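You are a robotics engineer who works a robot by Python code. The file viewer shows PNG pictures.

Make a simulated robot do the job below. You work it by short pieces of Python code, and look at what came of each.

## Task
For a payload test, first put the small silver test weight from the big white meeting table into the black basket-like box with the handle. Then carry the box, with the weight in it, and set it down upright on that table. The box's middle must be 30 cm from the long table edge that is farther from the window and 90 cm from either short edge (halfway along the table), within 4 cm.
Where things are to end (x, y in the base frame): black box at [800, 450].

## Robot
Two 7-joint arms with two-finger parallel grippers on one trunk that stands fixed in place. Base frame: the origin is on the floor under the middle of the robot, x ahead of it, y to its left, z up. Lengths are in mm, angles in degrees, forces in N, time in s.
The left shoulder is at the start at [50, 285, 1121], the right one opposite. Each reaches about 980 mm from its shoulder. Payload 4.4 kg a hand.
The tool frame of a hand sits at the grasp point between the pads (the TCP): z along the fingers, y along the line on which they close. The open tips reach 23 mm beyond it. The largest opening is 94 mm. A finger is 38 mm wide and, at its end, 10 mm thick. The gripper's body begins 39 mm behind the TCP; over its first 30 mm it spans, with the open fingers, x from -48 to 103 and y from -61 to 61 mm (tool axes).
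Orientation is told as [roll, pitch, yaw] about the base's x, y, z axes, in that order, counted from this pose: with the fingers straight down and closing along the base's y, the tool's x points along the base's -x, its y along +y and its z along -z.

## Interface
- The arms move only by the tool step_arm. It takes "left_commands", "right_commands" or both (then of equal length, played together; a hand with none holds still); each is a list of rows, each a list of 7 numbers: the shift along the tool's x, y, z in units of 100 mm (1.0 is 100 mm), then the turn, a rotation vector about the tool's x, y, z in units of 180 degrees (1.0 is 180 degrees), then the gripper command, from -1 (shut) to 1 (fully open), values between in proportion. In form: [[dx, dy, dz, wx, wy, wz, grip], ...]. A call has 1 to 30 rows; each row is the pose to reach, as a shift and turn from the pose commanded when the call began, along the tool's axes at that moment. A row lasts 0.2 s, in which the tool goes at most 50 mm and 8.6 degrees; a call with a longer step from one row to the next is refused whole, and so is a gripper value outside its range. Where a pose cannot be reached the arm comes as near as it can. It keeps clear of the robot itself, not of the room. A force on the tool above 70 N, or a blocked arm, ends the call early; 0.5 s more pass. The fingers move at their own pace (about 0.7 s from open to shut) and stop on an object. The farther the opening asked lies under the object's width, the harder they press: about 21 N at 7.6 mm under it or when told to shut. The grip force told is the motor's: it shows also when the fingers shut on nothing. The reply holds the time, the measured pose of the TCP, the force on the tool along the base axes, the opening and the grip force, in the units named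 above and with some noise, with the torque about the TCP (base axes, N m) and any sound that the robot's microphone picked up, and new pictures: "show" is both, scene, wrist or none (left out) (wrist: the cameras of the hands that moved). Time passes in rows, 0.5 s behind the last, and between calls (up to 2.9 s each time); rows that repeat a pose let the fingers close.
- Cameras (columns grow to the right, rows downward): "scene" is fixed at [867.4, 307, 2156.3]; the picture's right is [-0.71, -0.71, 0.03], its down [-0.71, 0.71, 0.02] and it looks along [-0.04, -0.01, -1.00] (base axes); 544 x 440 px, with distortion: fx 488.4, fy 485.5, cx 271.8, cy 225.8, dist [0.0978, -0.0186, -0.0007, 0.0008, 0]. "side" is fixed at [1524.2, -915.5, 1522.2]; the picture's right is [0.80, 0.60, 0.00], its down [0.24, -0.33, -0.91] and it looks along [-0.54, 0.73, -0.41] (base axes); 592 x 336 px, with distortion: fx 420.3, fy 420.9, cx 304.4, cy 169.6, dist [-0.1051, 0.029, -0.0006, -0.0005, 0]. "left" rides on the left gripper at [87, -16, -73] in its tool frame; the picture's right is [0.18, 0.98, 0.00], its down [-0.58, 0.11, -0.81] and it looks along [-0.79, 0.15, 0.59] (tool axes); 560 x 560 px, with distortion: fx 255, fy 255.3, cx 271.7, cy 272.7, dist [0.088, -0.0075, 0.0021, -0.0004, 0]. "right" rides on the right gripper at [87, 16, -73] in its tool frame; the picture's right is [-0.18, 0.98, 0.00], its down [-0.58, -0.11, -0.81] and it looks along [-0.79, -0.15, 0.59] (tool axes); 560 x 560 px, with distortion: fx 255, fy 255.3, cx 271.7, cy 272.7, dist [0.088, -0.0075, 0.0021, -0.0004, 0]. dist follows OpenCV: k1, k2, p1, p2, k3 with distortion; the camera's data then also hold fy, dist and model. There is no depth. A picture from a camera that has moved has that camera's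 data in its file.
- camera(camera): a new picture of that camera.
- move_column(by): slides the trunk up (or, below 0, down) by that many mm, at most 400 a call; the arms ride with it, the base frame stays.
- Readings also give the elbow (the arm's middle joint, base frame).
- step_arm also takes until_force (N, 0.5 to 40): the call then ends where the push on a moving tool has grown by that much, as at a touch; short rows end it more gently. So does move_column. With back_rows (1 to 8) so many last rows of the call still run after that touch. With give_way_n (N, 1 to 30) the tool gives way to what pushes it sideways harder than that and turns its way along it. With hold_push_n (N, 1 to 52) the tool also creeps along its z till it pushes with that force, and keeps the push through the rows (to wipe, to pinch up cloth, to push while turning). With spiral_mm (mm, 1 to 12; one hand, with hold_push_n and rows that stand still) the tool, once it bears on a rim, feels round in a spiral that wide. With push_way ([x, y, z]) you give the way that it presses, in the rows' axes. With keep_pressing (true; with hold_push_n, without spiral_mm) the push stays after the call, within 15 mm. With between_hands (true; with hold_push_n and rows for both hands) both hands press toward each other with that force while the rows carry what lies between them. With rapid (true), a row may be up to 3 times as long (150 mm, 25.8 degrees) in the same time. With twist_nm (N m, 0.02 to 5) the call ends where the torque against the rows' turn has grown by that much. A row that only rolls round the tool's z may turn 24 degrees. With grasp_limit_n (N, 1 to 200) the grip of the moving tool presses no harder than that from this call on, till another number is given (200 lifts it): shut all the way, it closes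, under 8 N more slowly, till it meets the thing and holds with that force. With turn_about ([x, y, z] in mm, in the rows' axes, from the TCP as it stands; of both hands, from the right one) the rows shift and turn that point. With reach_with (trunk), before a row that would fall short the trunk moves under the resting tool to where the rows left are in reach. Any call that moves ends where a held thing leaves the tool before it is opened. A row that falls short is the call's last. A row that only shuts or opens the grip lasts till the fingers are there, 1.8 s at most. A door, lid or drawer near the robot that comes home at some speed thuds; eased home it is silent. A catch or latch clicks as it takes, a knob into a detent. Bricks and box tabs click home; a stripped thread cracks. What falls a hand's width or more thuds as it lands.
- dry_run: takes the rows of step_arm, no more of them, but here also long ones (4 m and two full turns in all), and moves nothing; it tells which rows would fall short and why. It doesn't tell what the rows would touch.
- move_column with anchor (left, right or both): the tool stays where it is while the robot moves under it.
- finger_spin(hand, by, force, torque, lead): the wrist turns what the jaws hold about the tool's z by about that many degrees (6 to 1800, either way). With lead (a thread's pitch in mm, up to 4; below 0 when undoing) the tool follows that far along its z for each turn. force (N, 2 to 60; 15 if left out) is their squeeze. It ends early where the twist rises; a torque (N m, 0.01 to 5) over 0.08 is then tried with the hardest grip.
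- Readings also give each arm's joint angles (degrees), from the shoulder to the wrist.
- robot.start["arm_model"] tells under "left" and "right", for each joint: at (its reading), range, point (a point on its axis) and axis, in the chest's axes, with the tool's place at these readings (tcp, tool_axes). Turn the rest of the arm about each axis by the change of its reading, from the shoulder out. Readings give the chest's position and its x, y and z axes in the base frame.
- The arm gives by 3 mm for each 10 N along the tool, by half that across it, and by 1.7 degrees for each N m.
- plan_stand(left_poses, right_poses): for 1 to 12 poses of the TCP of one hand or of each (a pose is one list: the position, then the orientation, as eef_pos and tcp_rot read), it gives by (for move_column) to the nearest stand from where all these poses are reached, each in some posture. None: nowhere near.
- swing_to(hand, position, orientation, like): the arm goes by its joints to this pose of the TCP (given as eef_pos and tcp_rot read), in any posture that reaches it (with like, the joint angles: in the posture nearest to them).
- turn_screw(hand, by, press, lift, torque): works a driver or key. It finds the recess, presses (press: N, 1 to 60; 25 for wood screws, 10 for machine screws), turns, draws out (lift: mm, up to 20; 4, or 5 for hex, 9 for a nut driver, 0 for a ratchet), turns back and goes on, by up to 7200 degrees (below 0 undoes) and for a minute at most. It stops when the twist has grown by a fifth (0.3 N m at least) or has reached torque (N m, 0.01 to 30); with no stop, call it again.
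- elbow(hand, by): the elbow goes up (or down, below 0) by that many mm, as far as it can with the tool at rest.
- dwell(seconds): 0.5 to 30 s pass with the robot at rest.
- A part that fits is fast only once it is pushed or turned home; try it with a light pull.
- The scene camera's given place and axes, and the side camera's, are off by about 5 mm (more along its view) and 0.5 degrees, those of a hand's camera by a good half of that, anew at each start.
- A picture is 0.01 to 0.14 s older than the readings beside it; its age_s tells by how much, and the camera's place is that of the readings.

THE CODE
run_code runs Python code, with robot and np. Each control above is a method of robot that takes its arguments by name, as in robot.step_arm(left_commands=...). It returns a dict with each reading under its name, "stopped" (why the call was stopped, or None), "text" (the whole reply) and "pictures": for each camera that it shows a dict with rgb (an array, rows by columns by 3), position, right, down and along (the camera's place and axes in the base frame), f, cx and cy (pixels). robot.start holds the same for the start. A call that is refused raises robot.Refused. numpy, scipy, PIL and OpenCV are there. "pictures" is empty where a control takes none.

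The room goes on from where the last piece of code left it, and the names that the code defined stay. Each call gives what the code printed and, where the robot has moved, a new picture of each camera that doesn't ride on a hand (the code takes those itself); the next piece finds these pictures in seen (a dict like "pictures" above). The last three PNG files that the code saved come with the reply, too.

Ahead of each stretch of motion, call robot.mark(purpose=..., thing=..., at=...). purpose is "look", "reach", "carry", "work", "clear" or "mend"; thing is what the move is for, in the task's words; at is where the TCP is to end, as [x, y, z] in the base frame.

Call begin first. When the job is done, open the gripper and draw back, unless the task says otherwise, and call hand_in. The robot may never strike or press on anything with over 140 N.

Request:
begin()

```text
The code runs in /workdir/runs/start0.
time: 0.0
left_eef_pos: [563.7, 381.8, 1214.5]
left_tcp_rot: [0.0, 0.1, -0.1]
left_contact_force: [0.6, -0.2, -0.7]
left_torque: [-0.01, 0.0, -0.04]
left_opening: 94.0
left_grasp_force: 0.0
left_joint angles: [107.7, 55.2, -78.0, 95.2, 103.6, -115.2, 44.1]
left_elbow: [293.2, 618.3, 1202.9]
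right_eef_pos: [432.0, -22.0, 1266.3]
right_tcp_rot: [0.0, -0.1, 0.0]
right_contact_force: [-0.5, -0.1, -0.7]
right_torque: [-0.02, 0.01, 0.01]
right_opening: 93.8
right_grasp_force: 0.0
right_joint angles: [107.5, 15.8, -64.5, 100.3, -65.8, 115.2, -86.2]
right_elbow: [437.6, -383.7, 1250.9]
trunk travel left (down, up): [-200.0, 363.0]
chest position: [0.2, -0.8, 1120.5]
chest axes: [[1.0, 0.0, 0.0], [0.0, 1.0, 0.0], [0.0, 0.0, 1.0]]
at 0 s; pictures: scene, side
```

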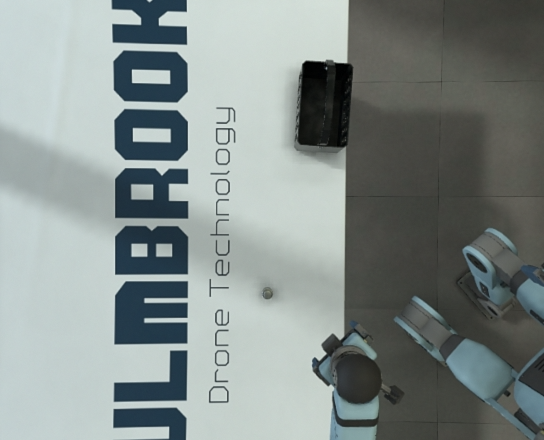

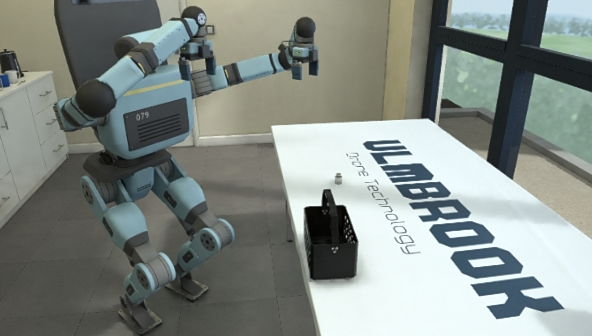

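```python
from PIL import Image
import cv2
print(robot.start.keys())
P={}
for c in ['scene','side','left','right']:
    r=robot.camera(camera=c)
    P[c]=r['pictures'][c]
    print(c,{k:v for k,v in P[c].items() if k!='rgb'})
def big(img,s,name,box=None):
    im=Image.fromarray(img)
    if box: im=im.crop(box)
    im=im.resize((int(im.width*s),int(im.height*s)),Image.BICUBIC); im.save(name)
big(P['scene']['rgb'],2.5,'scene.png')
big(P['side']['rgb'],2.5,'side.png')
big(np.hstack([P['left']['rgb'],P['right']['rgb']]),1.4,'w.png')
print(robot.start['arm_model'])
```

```text
dict_keys(['stopped', 'text', 'time', 'left_eef_pos', 'left_tcp_rot', 'left_contact_force', 'left_torque', 'left_opening', 'left_grasp_force', 'left_joint angles', 'left_elbow', 'right_eef_pos', 'right_tcp_rot', 'right_contact_force', 'right_torque', 'right_opening', 'right_grasp_force', 'right_joint angles', 'right_elbow', 'trunk travel left (down, up)', 'chest position', 'chest axes', 'pictures', 'arm_model'])
scene {'position': array([ 867.4,  307. , 2156.3]), 'right': array([-0.7067, -0.7067,  0.0336]), 'down': array([-0.7065,  0.7074,  0.0189]), 'along': array([-0.0371, -0.0104, -0.9993]), 'f': 488.4, 'cx': 271.8, 'cy': 225.8, 'fy': 485.5, 'dist': array([ 0.0978, -0.0186, -0.0007,  0.0008,  0.    ]), 'model': 'radial', 'age_s': 0.108}
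side {'position': array([1524.2, -915.5, 1522.2]), 'right': array([0.8026, 0.5966, 0.    ]), 'down': array([ 0.2435, -0.3276, -0.9129]), 'along': array([-0.5446,  0.7327, -0.4082]), 'f': 420.3, 'cx': 304.4, 'cy': 169.6, 'fy': 420.9, 'dist': array([-0.1051,  0.029 , -0.0006, -0.0005,  0.    ]), 'model': 'radial', 'age_s': 0.066}
left {'position': array([ 477.5,  366.8, 1288.4]), 'right': array([-1.848e-01,  9.828e-01,  7.000e-04]), 'down': array([0.5818, 0.1088, 0.806 ]), 'along': array([ 0.7921,  0.1494, -0.5918]), 'f': 255.0, 'cx': 271.7, 'cy': 272.7, 'fy': 255.3, 'dist': array([ 0.088 , -0.0075,  0.0021, -0.0004,  0.    ]), 'model': 'radial', 'age_s': 0.034}
right {'position': array([ 344. ,   -7.1, 1340.5]), 'right': array([ 1.839e-01,  9.830e-01, -4.000e-04]), 'down': array([ 0.5824, -0.1087,  0.8056]), 'along': array([ 0.7918, -0.1484, -0.5925]), 'f': 255.0, 'cx': 271.7, 'cy': 272.7, 'fy': 255.3, 'dist': array([ 0.088 , -0.0075,  0.0021, -0.0004,  0.    ]), 'model': 'radial', 'age_s': 0.021}
{'left': {'at': [107.68, 55.16, -77.99, 95.17, 103.56, -115.17, 44.1], 'range': [[-66.0, 170.0], [-23.0, 147.0], [-147.0, 147.0], [2.0, 144.0], [-164.0, 164.0], [-115.0, 115.0], [-172.0, 172.0]], 'point': [[50.0, 209.4, 0.0], [50.0, 285.0, 0.0], [118.6, 388.4, 21.9], [292.6, 618.6, 81.7], [387.9, 553.2, 140.3], [564.7, 381.7, 255.8], [564.7, 381.8, 200.8]], 'axis': [[0.0, -1.0, 0.0], [-0.3036, 0.0, 0.9528], [-0.5443, -0.8208, -0.1734], [0.4597, -0.1188, -0.8801], [-0.6499, 0.6304, -0.4245], [-0.6962, -0.7179, -0.0002], [0.0004, -0.0007, 1.0]], 'slides': [False, False, False, False, False, False, False], 'tcp': [564.6, 381.9, 93.8], 'tool_axes': [[-1.0, 0.0003, 0.0004], [0.0003, 1.0, 0.0007], [-0.0004, 0.0007, -1.0]]}, 'right': {'at': [107.49, 15.82, -64.5, 100.27, -65.81, 115.16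, -86.19], 'range': [[-66.0, 170.0], [-23.0, 147.0], [-147.0, 147.0], [2.0, 144.0], [-164.0, 164.0], [-115.0, 115.0], [-172.0, 172.0]], 'point': [[50.0, -209.4, 0.0], [50.0, -285.0, 0.0], [165.6, -319.3, 36.4], [437.5, -382.1, 131.1], [448.3, -268.8, 193.0], [432.0, -23.2, 308.6], [432.0, -23.1, 253.6]], 'axis': [[0.0, -1.0, 0.0], [0.3005, 0.0, -0.9538], [0.9177, -0.2726, 0.2891], [-0.3831, -0.4142, 0.8256], [-0.0599, 0.9031, 0.4252], [-0.9978, -0.0662, 0.0001], [-0.0001, 0.0, -1.0]], 'slides': [False, False, False, False, False, False, False], 'tcp': [432.0, -23.1, 146.6], 'tool_axes': [[-1.0, 0.0002, 0.0001], [0.0002, 1.0, 0.0], [-0.0001, 0.0, -1.0]]}}
at 0 s; pictures: scene.png, side.png, w.png
```

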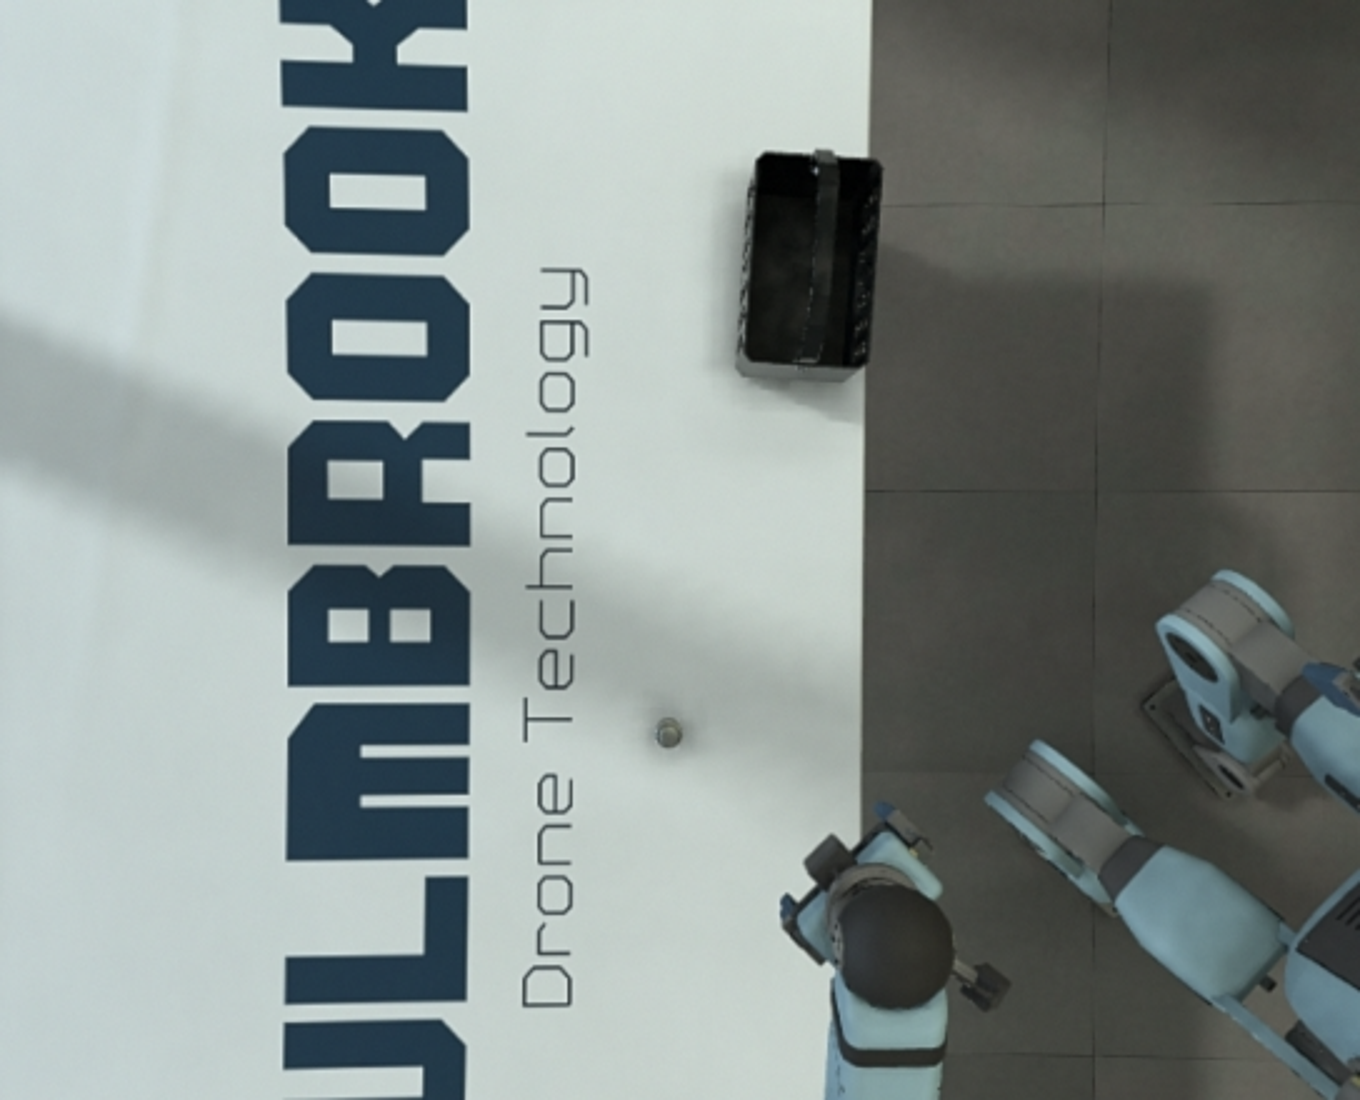

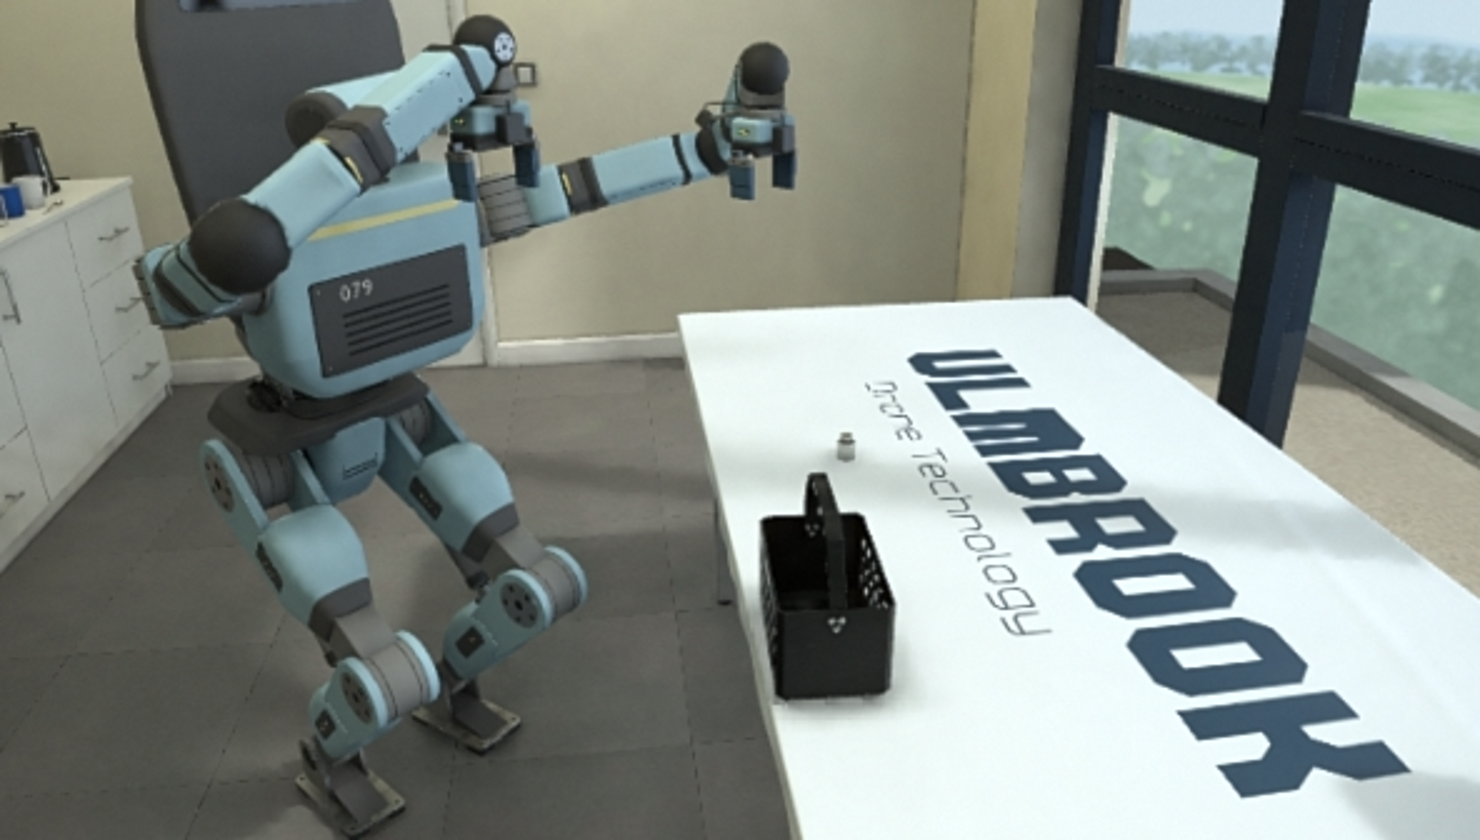

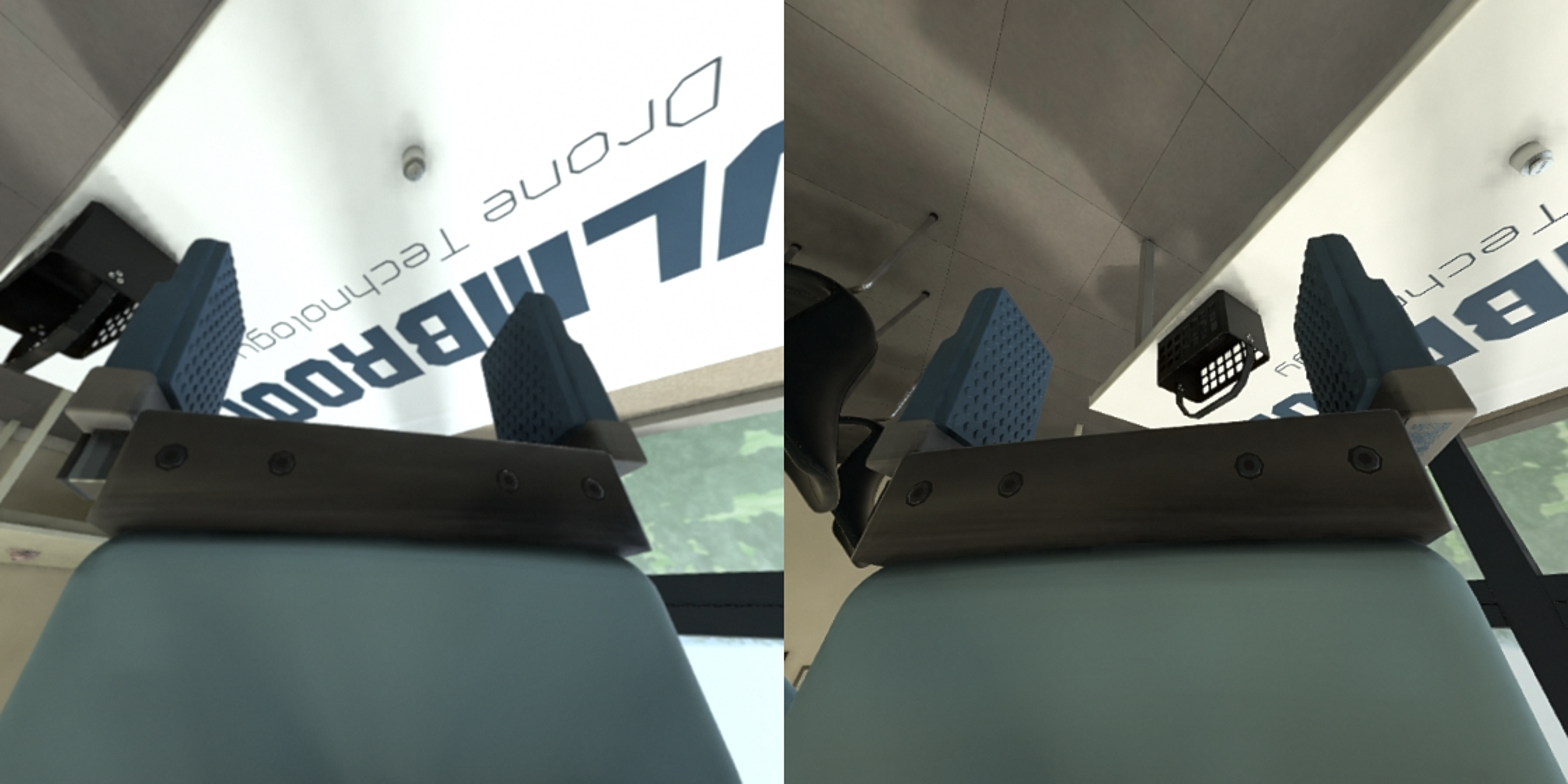

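```python
def K(p): return np.array([[p['f'],0,p['cx']],[0,p['fy'],p['cy']],[0,0,1.]])
def Rm(p): return np.array([p['right'],p['down'],p['along']])
def ray(p,u,v):
    x=cv2.undistortPointsIter(np.array([[[u,v]]],float),K(p),np.array(p['dist']),None,None,(3,100,1e-9))[0,0]
    d=Rm(p).T@np.array([x[0],x[1],1]); return np.array(p['position']),d/np.linalg.norm(d)
def onz(p,u,v,z):
    o,d=ray(p,u,v); return o+d*(z-o[2])/d[2]
def proj(p,X):
    X=np.atleast_2d(np.array(X,float)); c=(X-p['position'])@Rm(p).T
    return cv2.projectPoints(c,np.zeros(3),np.zeros(3),K(p),np.array(p['dist']))[0][:,0]
def tri(obs):
    A=np.zeros((3,3));b=np.zeros(3);rs=[]
    for p,u,v in obs:
        o,d=ray(p,u,v);M=np.eye(3)-np.outer(d,d);A+=M;b+=M@o;rs.append((o,M))
    X=np.linalg.solve(A,b);return X.round(1),[round(float(np.linalg.norm(M@(X-o))),1) for o,M in rs]
from PIL import ImageDraw
def crop(p,box,s,name=None,gamma=1.0,pts=None,step=10):
    img=p['rgb']
    if gamma!=1: img=(255*(img/255.)**gamma).astype(np.uint8)
    im=Image.fromarray(img).crop(box); im=im.resize((im.width*s,im.height*s),Image.BICUBIC)
    d=ImageDraw.Draw(im)
    for u in range((box[0]//step+1)*step,box[2],step):
        x=(u-box[0]+.5)*s; d.line([x,0,x,8],fill='red'); d.text((x+2,8),str(u),fill='red')
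    for v in range((box[1]//step+1)*step,box[3],step):
        y=(v-box[1]+.5)*s; d.line([0,y,8,y],fill='red'); d.text((10,y-5),str(v),fill='red')
    if pts is not None:
        for u,v in pts:
            x=(u-box[0]+.5)*s;y=(v-box[1]+.5)*s; d.ellipse([x-2,y-2,x+2,y+2],fill='lime')
    if name: im.save(name)
    return im
def cat(ims,name):
    W=sum(i.width for i in ims);H=max(i.height for i in ims);o=Image.new('RGB',(W,H));x=0
    for i in ims:o.paste(i,(x,0));x+=i.width
    o.save(name)
cat([crop(P['scene'],(280,45,370,170),8,gamma=.55),crop(P['side'],(285,170,375,295),8,gamma=.55)],'a.png')
cat([crop(P['scene'],(252,275,282,310),14),crop(P['side'],(323,160,353,195),14),crop(P['left'],(280,98,310,133),14),crop(P['right'],(515,95,555,130),14)],'b.png')
cat([crop(P['left'],(0,130,140,280),6,gamma=.55),crop(P['right'],(250,190,360,310),7,gamma=.55)],'c.png')
```

```text
at 0 s; pictures: a.png, b.png, c.png
```

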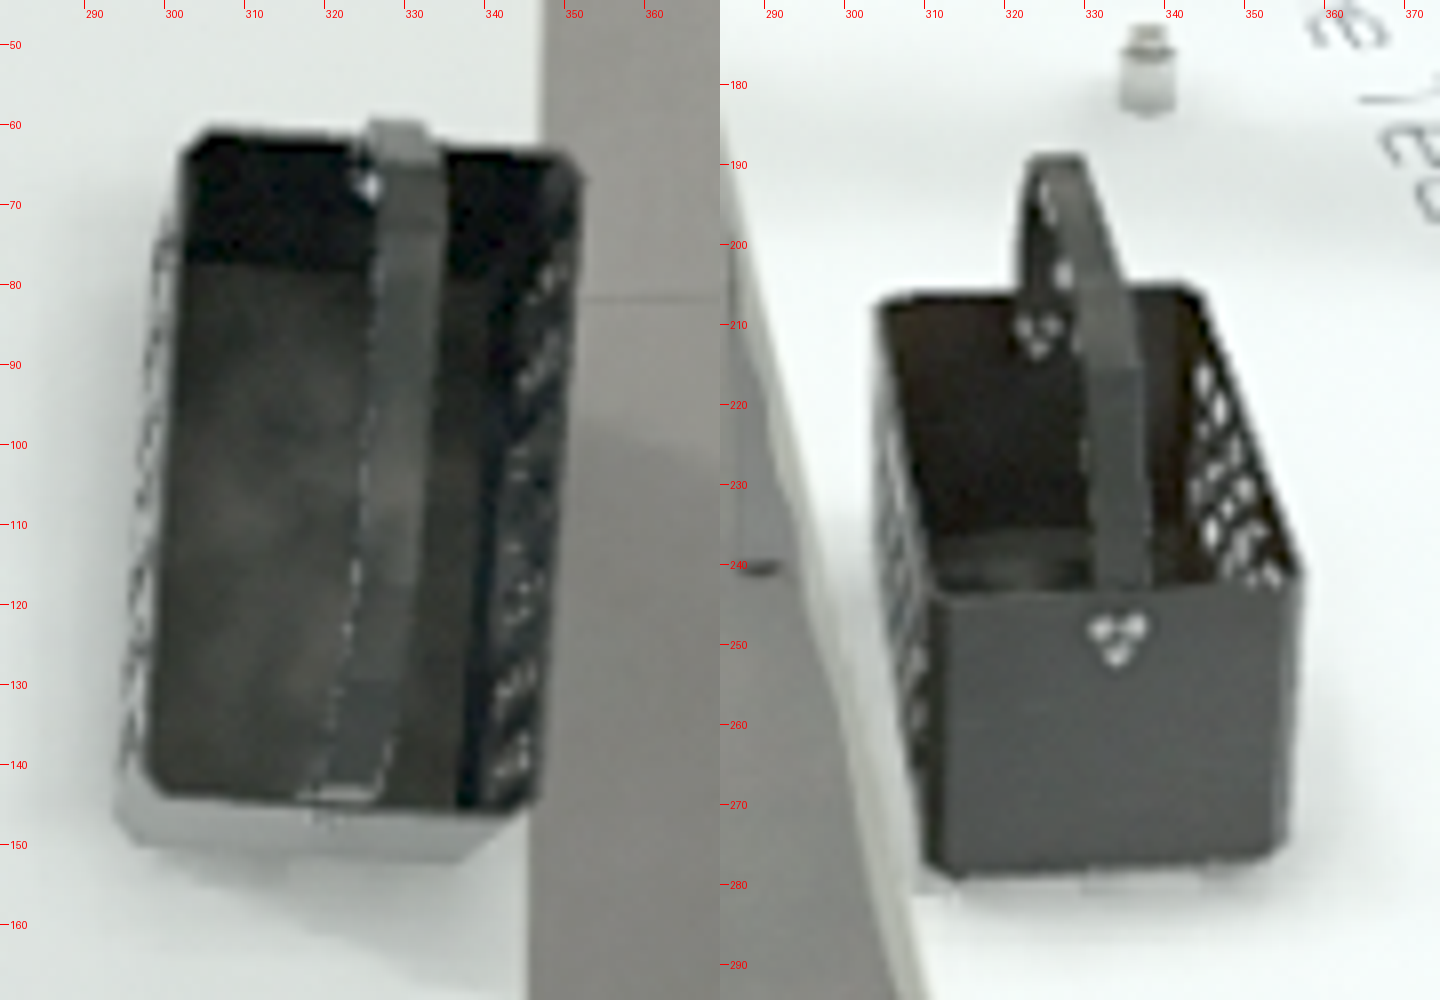

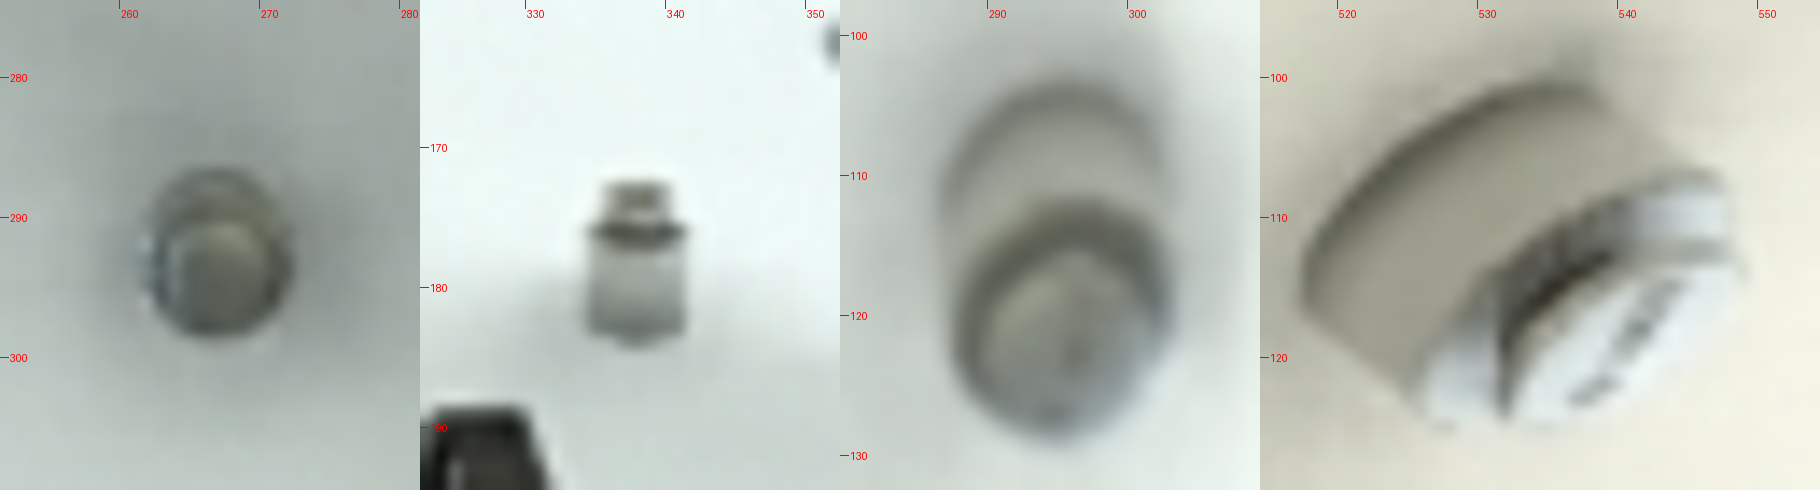

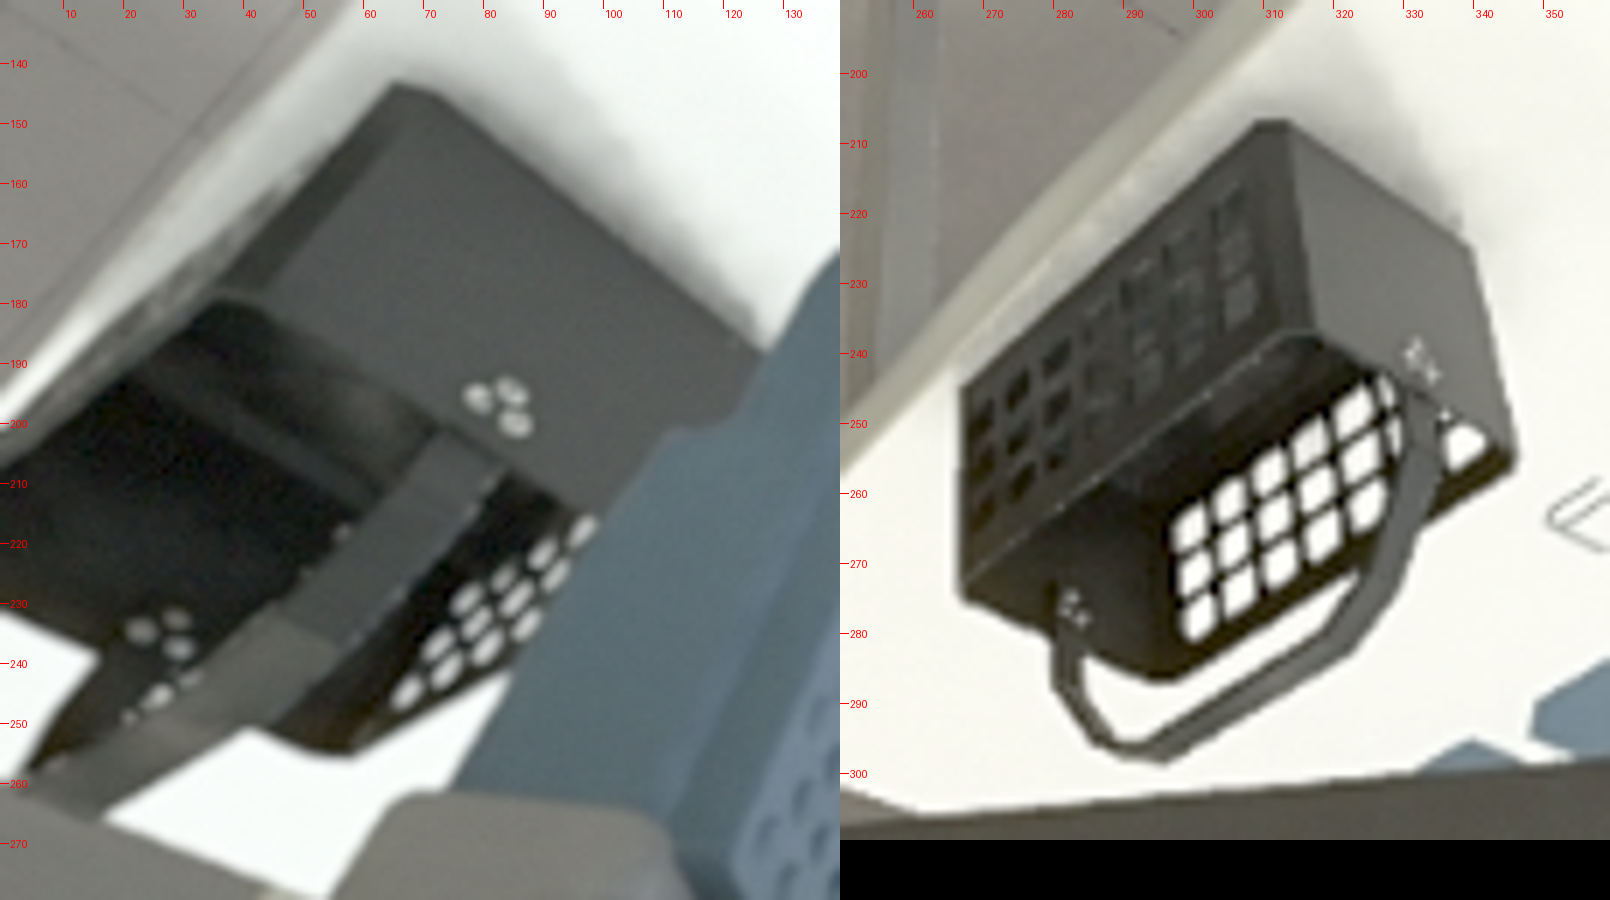

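```python
S,D,L,R=P['scene'],P['side'],P['left'],P['right']
print('wtop',tri([(S,267,294),(D,338,172.7),(L,295.3,122),(R,540.5,119)]))
print('wtop',tri([(S,267,294),(D,338,172.7),(L,295.3,122)]))
print('wbase',tri([(S,267,291.5),(D,338,182.7),(L,294.8,111.5)]))
print('riv near',tri([(L,82.5,196.5),(R,332.5,241),(D,324.3,211)]))
print('riv far',tri([(L,27,235),(R,283,276.5),(D,334,249),(S,325.5,66.5)]))
# rim corners
print('rim A',tri([(S,346,145),(D,304.5,207),(L,39,178.5),(R,315,237.5)]))
print('rim B',tri([(S,298.5,142.5),(D,343.5,205.5),(R,346,255.5)]))
print('rim C',tri([(S,303.5,62),(D,356.5,242),(L,56,255),(R,296,287)]))
print('rim D',tri([(S,351,65),(D,311.5,243.5),(R,267,274)]))
# letters
print('L corner',tri([(S,467/2.5-.3,877/2.5-.3),(L,702/1.4-.2,162/1.4-.2)]))
print('L corner2',tri([(S,467/2.5-.3,1001/2.5-.3),(L,702/1.4-.2,162/1.4-.2)]))
print('K corner',tri([(S,467/2.5-.3,111/2.5-.3),(D,1178/2.5-.3,712/2.5-.3)]))
print('K corner',tri([(S,281/2.5-.3,106/2.5-.3),(D,1339/2.5-.3,691/2.5-.3)]))
print('B corner',tri([(S,289/2.5-.3,686/2.5-.3),(D,1115/2.5-.3,456/2.5-.3)]))
for z in [730,740,750]:
  print(z,[onz(S,u,v,z).round() for u,v in [(348.5,0),(345.5,160),(344,300)]],[onz(D,u/2.5-.3,v/2.5-.3,z).round() for u,v in [(678,315),(1072,296),(805,838),(1479,628)]],onz(R,(1089-784)/1.4,403/1.4,z).round())
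```

```text
wtop (array([686.5, 444.5, 794.3]), [7.9, 2.3, 5.3, 2.0])
wtop (array([687.3, 443.9, 795. ]), [7.1, 2.0, 6.3])
wbase (array([688. , 444.4, 749.6]), [7.7, 1.7, 6.9])
riv near (array([877.7,  61.6, 854.7]), [1.1, 1.4, 0.5])
riv far (array([1018. ,  -98.2,  855.5]), [3.8, 2.5, 0.3, 5.6])
rim A (array([834.2,  13.4, 874.8]), [7.4, 1.2, 6.6, 1.6])
rim B (array([925.8,  93.6, 875.7]), [3.9, 2.2, 3.0])
rim C (array([1063.7,  -58.9,  872.2]), [6.9, 3.1, 6.8, 0.4])
rim D (array([ 970.7, -141.8,  877.5]), [4.3, 2.1, 3.5])
L corner (array([677.9, 753.3, 778.1]), [71.4, 71.4])
L corner2 (array([632.7, 816.1, 762. ]), [4.7, 4.7])
K corner (array([1347.7,  101.5,  756.1]), [3.5, 3.5])
K corner (array([1493.3,  245.2,  756.6]), [5.7, 5.7])
B corner (array([1045.5,  708.4,  752.3]), [15.4, 15.4])
730 [array([1117., -320.,  730.]), array([799.,   4., 730.]), array([510., 297., 730.])] [array([-82., 906., 730.]), array([ 625., 1636.,  730.]), array([1100., -273.,  730.]), array([1634.,  544.,  730.])] [1226. -412.  730.]
740 [array([1116., -315.,  740.]), array([799.,   6., 740.]), array([512., 297., 740.])] [array([-61., 883., 740.]), array([ 637., 1604.,  740.]), array([1106., -281.,  740.]), array([1633.,  526.,  740.])] [1212. -405.  740.]
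750 [array([1114., -311.,  750.]), array([800.,   8., 750.]), array([515., 297., 750.])] [array([-41., 860., 750.]), array([ 648., 1572.,  750.]), array([1111., -289.,  750.]), array([1631.,  507.,  750.])] [1197. -399.  750.]
at 0 s; pictures: none, as the robot has not moved
```

```python
from scipy.spatial.transform import Rotation as Rot
R0=np.diag([-1.,1,-1])
def Rtool(rpy): return Rot.from_euler('xyz',rpy,degrees=True).as_matrix()@R0
def pose(r,h): return np.array(r[h+'_eef_pos'],float),Rtool(r[h+'_tcp_rot'])
def intool(p,r,h):
    t,Rt=pose(r,h); q=dict(p); q['position']=Rt.T@(p['position']-t)
    for k in ['right','down','along']: q[k]=Rt.T@p[k]
    return q
Lt=intool(L,robot.start,'left');Rt_=intool(R,robot.start,'right')
def avg(c,n=6):
    ps=[robot.camera(camera=c)['pictures'][c] for i in range(n)]
    q=dict(ps[0]); q['rgb']=np.mean([p['rgb'] for p in ps],0).astype(np.uint8); return q
S=avg('scene');D=avg('side');L=avg('left');R=avg('right')
cat([crop(S,(305,312,410,420),8,gamma=.7),crop(D,(270,10,330,90),11,gamma=.7),crop(D,(170,0,225,90),9,gamma=.7)],'a.png')
cat([crop(L,(30,150,480,420),2,gamma=.7,step=20),crop(R,(40,150,510,420),2,gamma=.7,step=20)],'b.png')
def w(u,v,right=False): return ((u-784*right)/1.4-.15,v/1.4-.15)
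for nm,a,b in [('plate front -y',(141,410),(915,453)),('plate front +y',(609,451),(1398,411)),('plate rear -y',(104,536),(855,566)),('plate rear +y',(650,551),(1450,531)),('screw1',(171,457),(918,492)),('screw4',(593,489),(1365,459)),('tip -y',(227,242),(1001,288)),('tip +y',(520,294),(1310,237))]:
    print(nm,tri([(Lt,*w(*a)),(Rt_,*w(*b,True))]))
```

```text
plate front -y (array([ 35.7, -40.5, -45.2]), [0.4, 0.4])
plate front +y (array([ 25.1,  45.5, -39.4]), [0.1, 0.1])
plate rear -y (array([ 41.3, -35.3, -63.7]), [0.1, 0.1])
plate rear +y (array([ 25. ,  44.8, -58.8]), [0.4, 0.4])
screw1 (array([ 39.3, -33. , -53.8]), [0.1, 0.1])
screw4 (array([ 27. ,  36.8, -48.8]), [0.1, 0.1])
tip -y (array([ 30.9, -41.4,   5.2]), [1.3, 1.3])
tip +y (array([19.1, 44.8, 21.1]), [2.3, 2.3])
at 0 s; pictures: a.png, b.png
```

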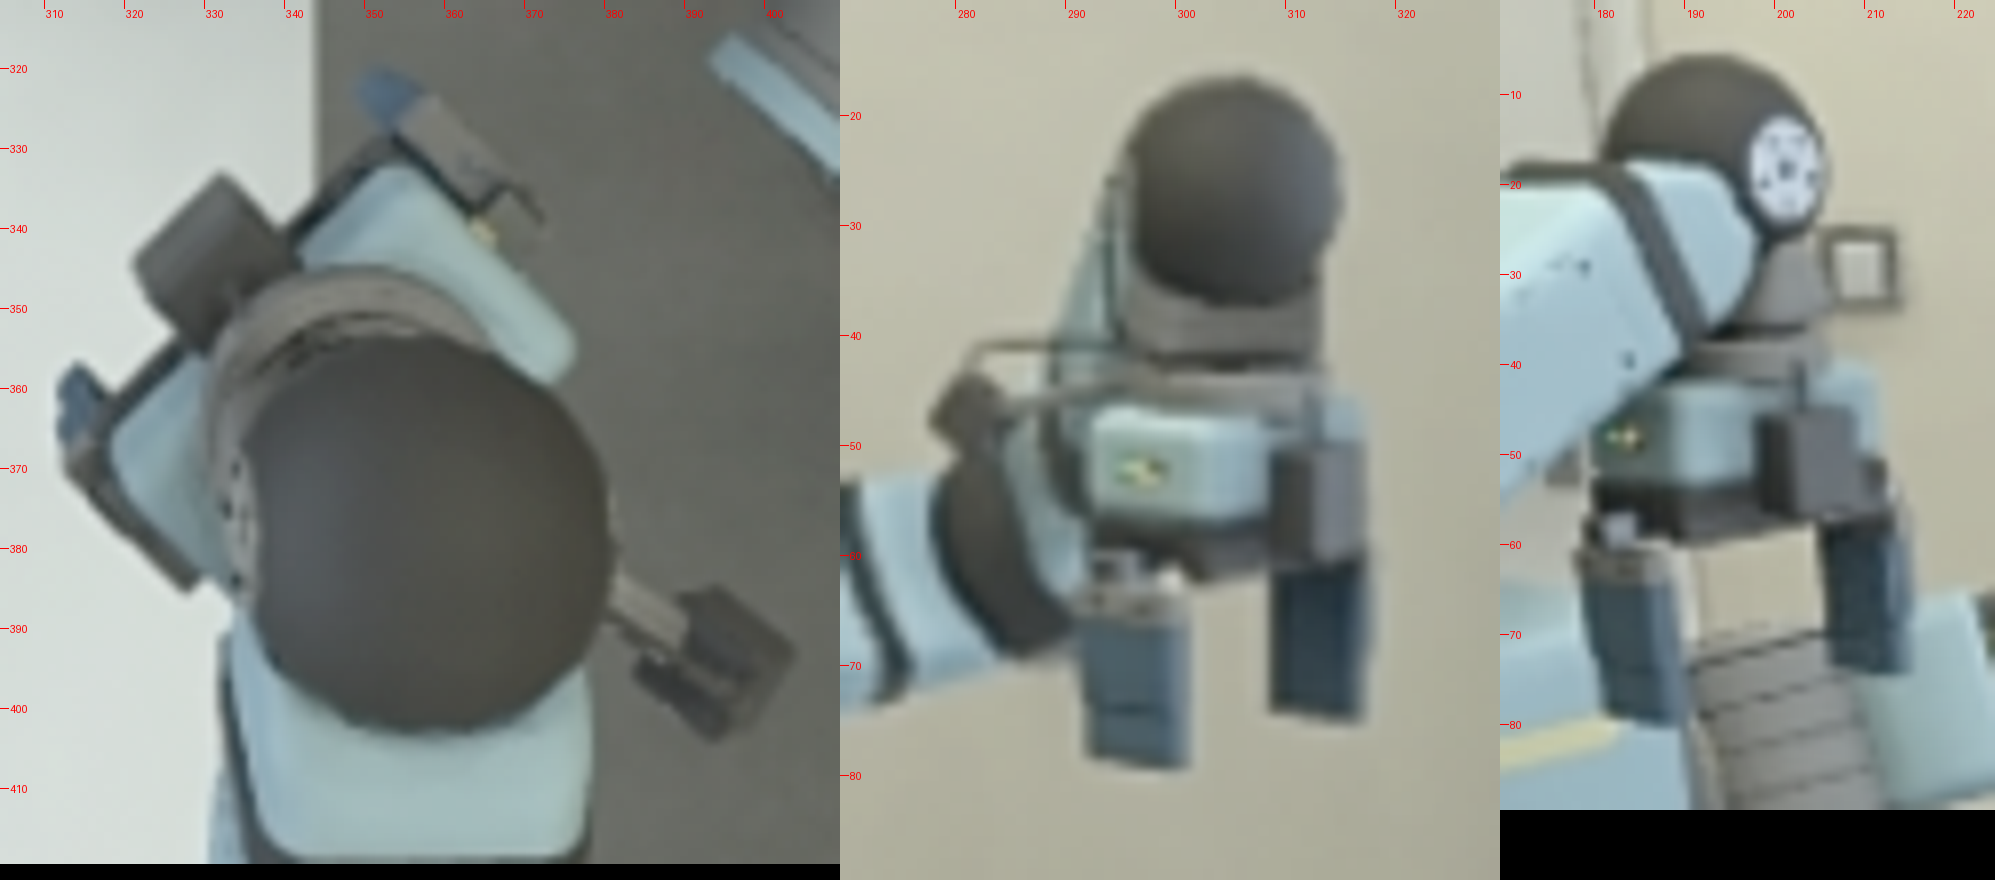

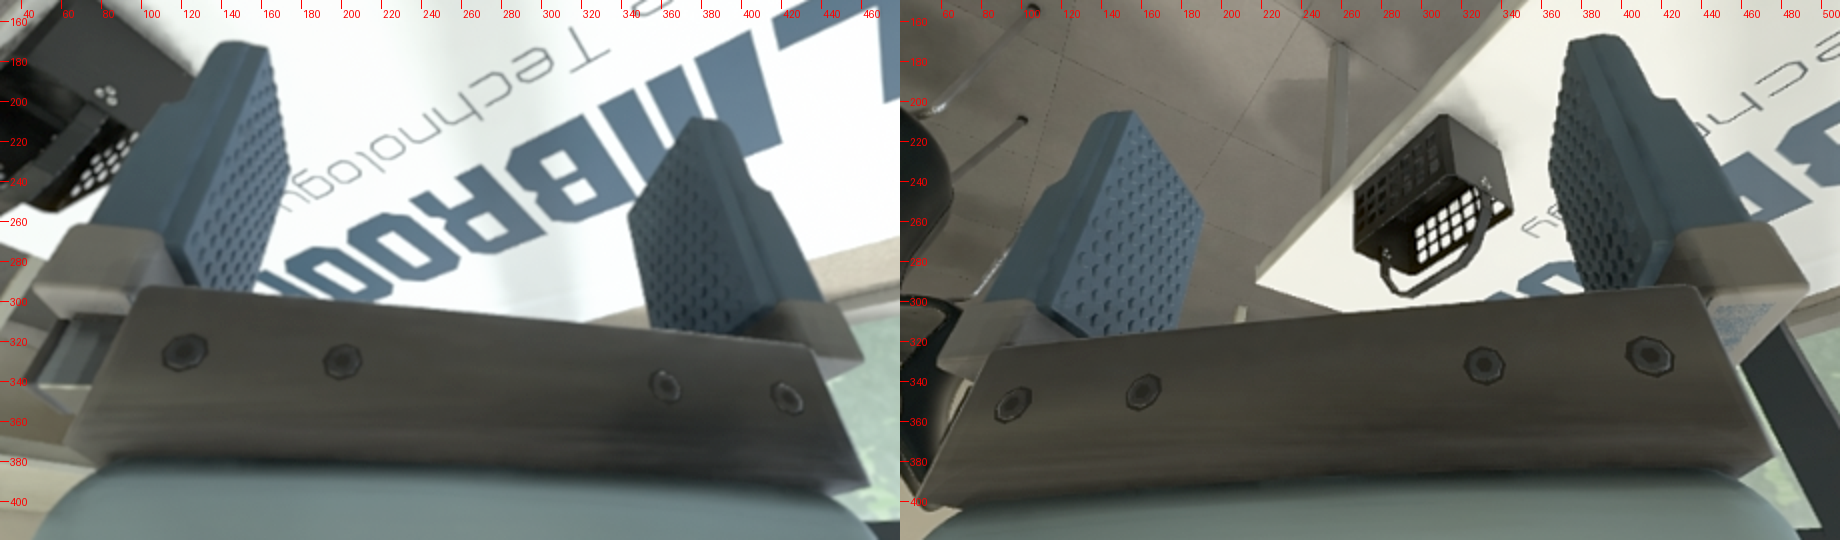

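```python
def boxlines(c,yaw,Lh,Wh,z0,z1,hp,hw=11,ch=8):
    a=np.radians(yaw);u=np.array([np.cos(a),np.sin(a),0]);v=np.array([-np.sin(a),np.cos(a),0]);c=np.array([c[0],c[1],0.])
    o=[(Lh,Wh-ch),(Lh-ch,Wh),(-Lh+ch,Wh),(-Lh,Wh-ch),(-Lh,-Wh+ch),(-Lh+ch,-Wh),(Lh-ch,-Wh),(Lh,-Wh+ch)]
    f=lambda a,b,z:c+a*u+b*v+[0,0,z]
    ls=[[f(a,b,z) for a,b in o+o[:1]] for z in (z0,z1)]
    ls+=[[f(a,b,z0),f(a,b,z1)] for a,b in o]
    prof=hp+[(-a,z) for a,z in hp[::-1]]
    ls+=[[f(a,s*hw,z) for a,z in prof] for s in(-1,1)]
    return ls
def over(p,box,s,ls,gamma=.55):
    im=crop(p,box,s,gamma=gamma);d=ImageDraw.Draw(im)
    for l in ls:
        q=proj(p,l);d.line([((u-box[0]+.5)*s,(v-box[1]+.5)*s) for u,v in q],fill='lime')
    return im
# handle outline from the right camera, cut with the box's mid-plane
c0=np.array([948,-21,0.]);a=np.radians(131.3);U=np.array([np.cos(a),np.sin(a),0]);V=np.array([-np.sin(a),np.cos(a),0])
def onplane(p,u,v,pt,n):
    o,d=ray(p,u,v);return o+d*((pt-o)@n)/(d@n)
for uv in [(280,281),(280,288),(285,296),(289,298),(295,298.5),(323,283),(330,274),(335,258)]:
    for off in (11,-11):
        X=onplane(R,*uv,c0+off*V,V);print(uv,off,round((X-c0)@U),round(X[2]),end=' | ')
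    print()
ls=boxlines((948,-21),131.3,108,68,750,875,[(106,875),(106,910),(88,945),(62,958)])
cat([over(S,(280,45,370,170),8,ls),over(D,(285,170,375,295),8,ls)],'a.png')
cat([over(L,(0,130,140,280),6,ls),over(R,(250,190,360,310),8,ls)],'c.png')
```

```text
(280, 281) 11 -101 881 | (280, 281) -11 -127 858 | 
(280, 288) 11 -102 907 | (280, 288) -11 -128 885 | 
(285, 296) 11 -80 946 | (285, 296) -11 -105 926 | 
(289, 298) 11 -63 961 | (289, 298) -11 -87 942 | 
(295, 298.5) 11 -38 974 | (295, 298.5) -11 -61 956 | 
(323, 283) 11 66 978 | (323, 283) -11 49 959 | 
(330, 274) 11 92 964 | (330, 274) -11 76 945 | 
(335, 258) 11 115 927 | (335, 258) -11 100 906 |
at 0 s; pictures: a.png, c.png
```

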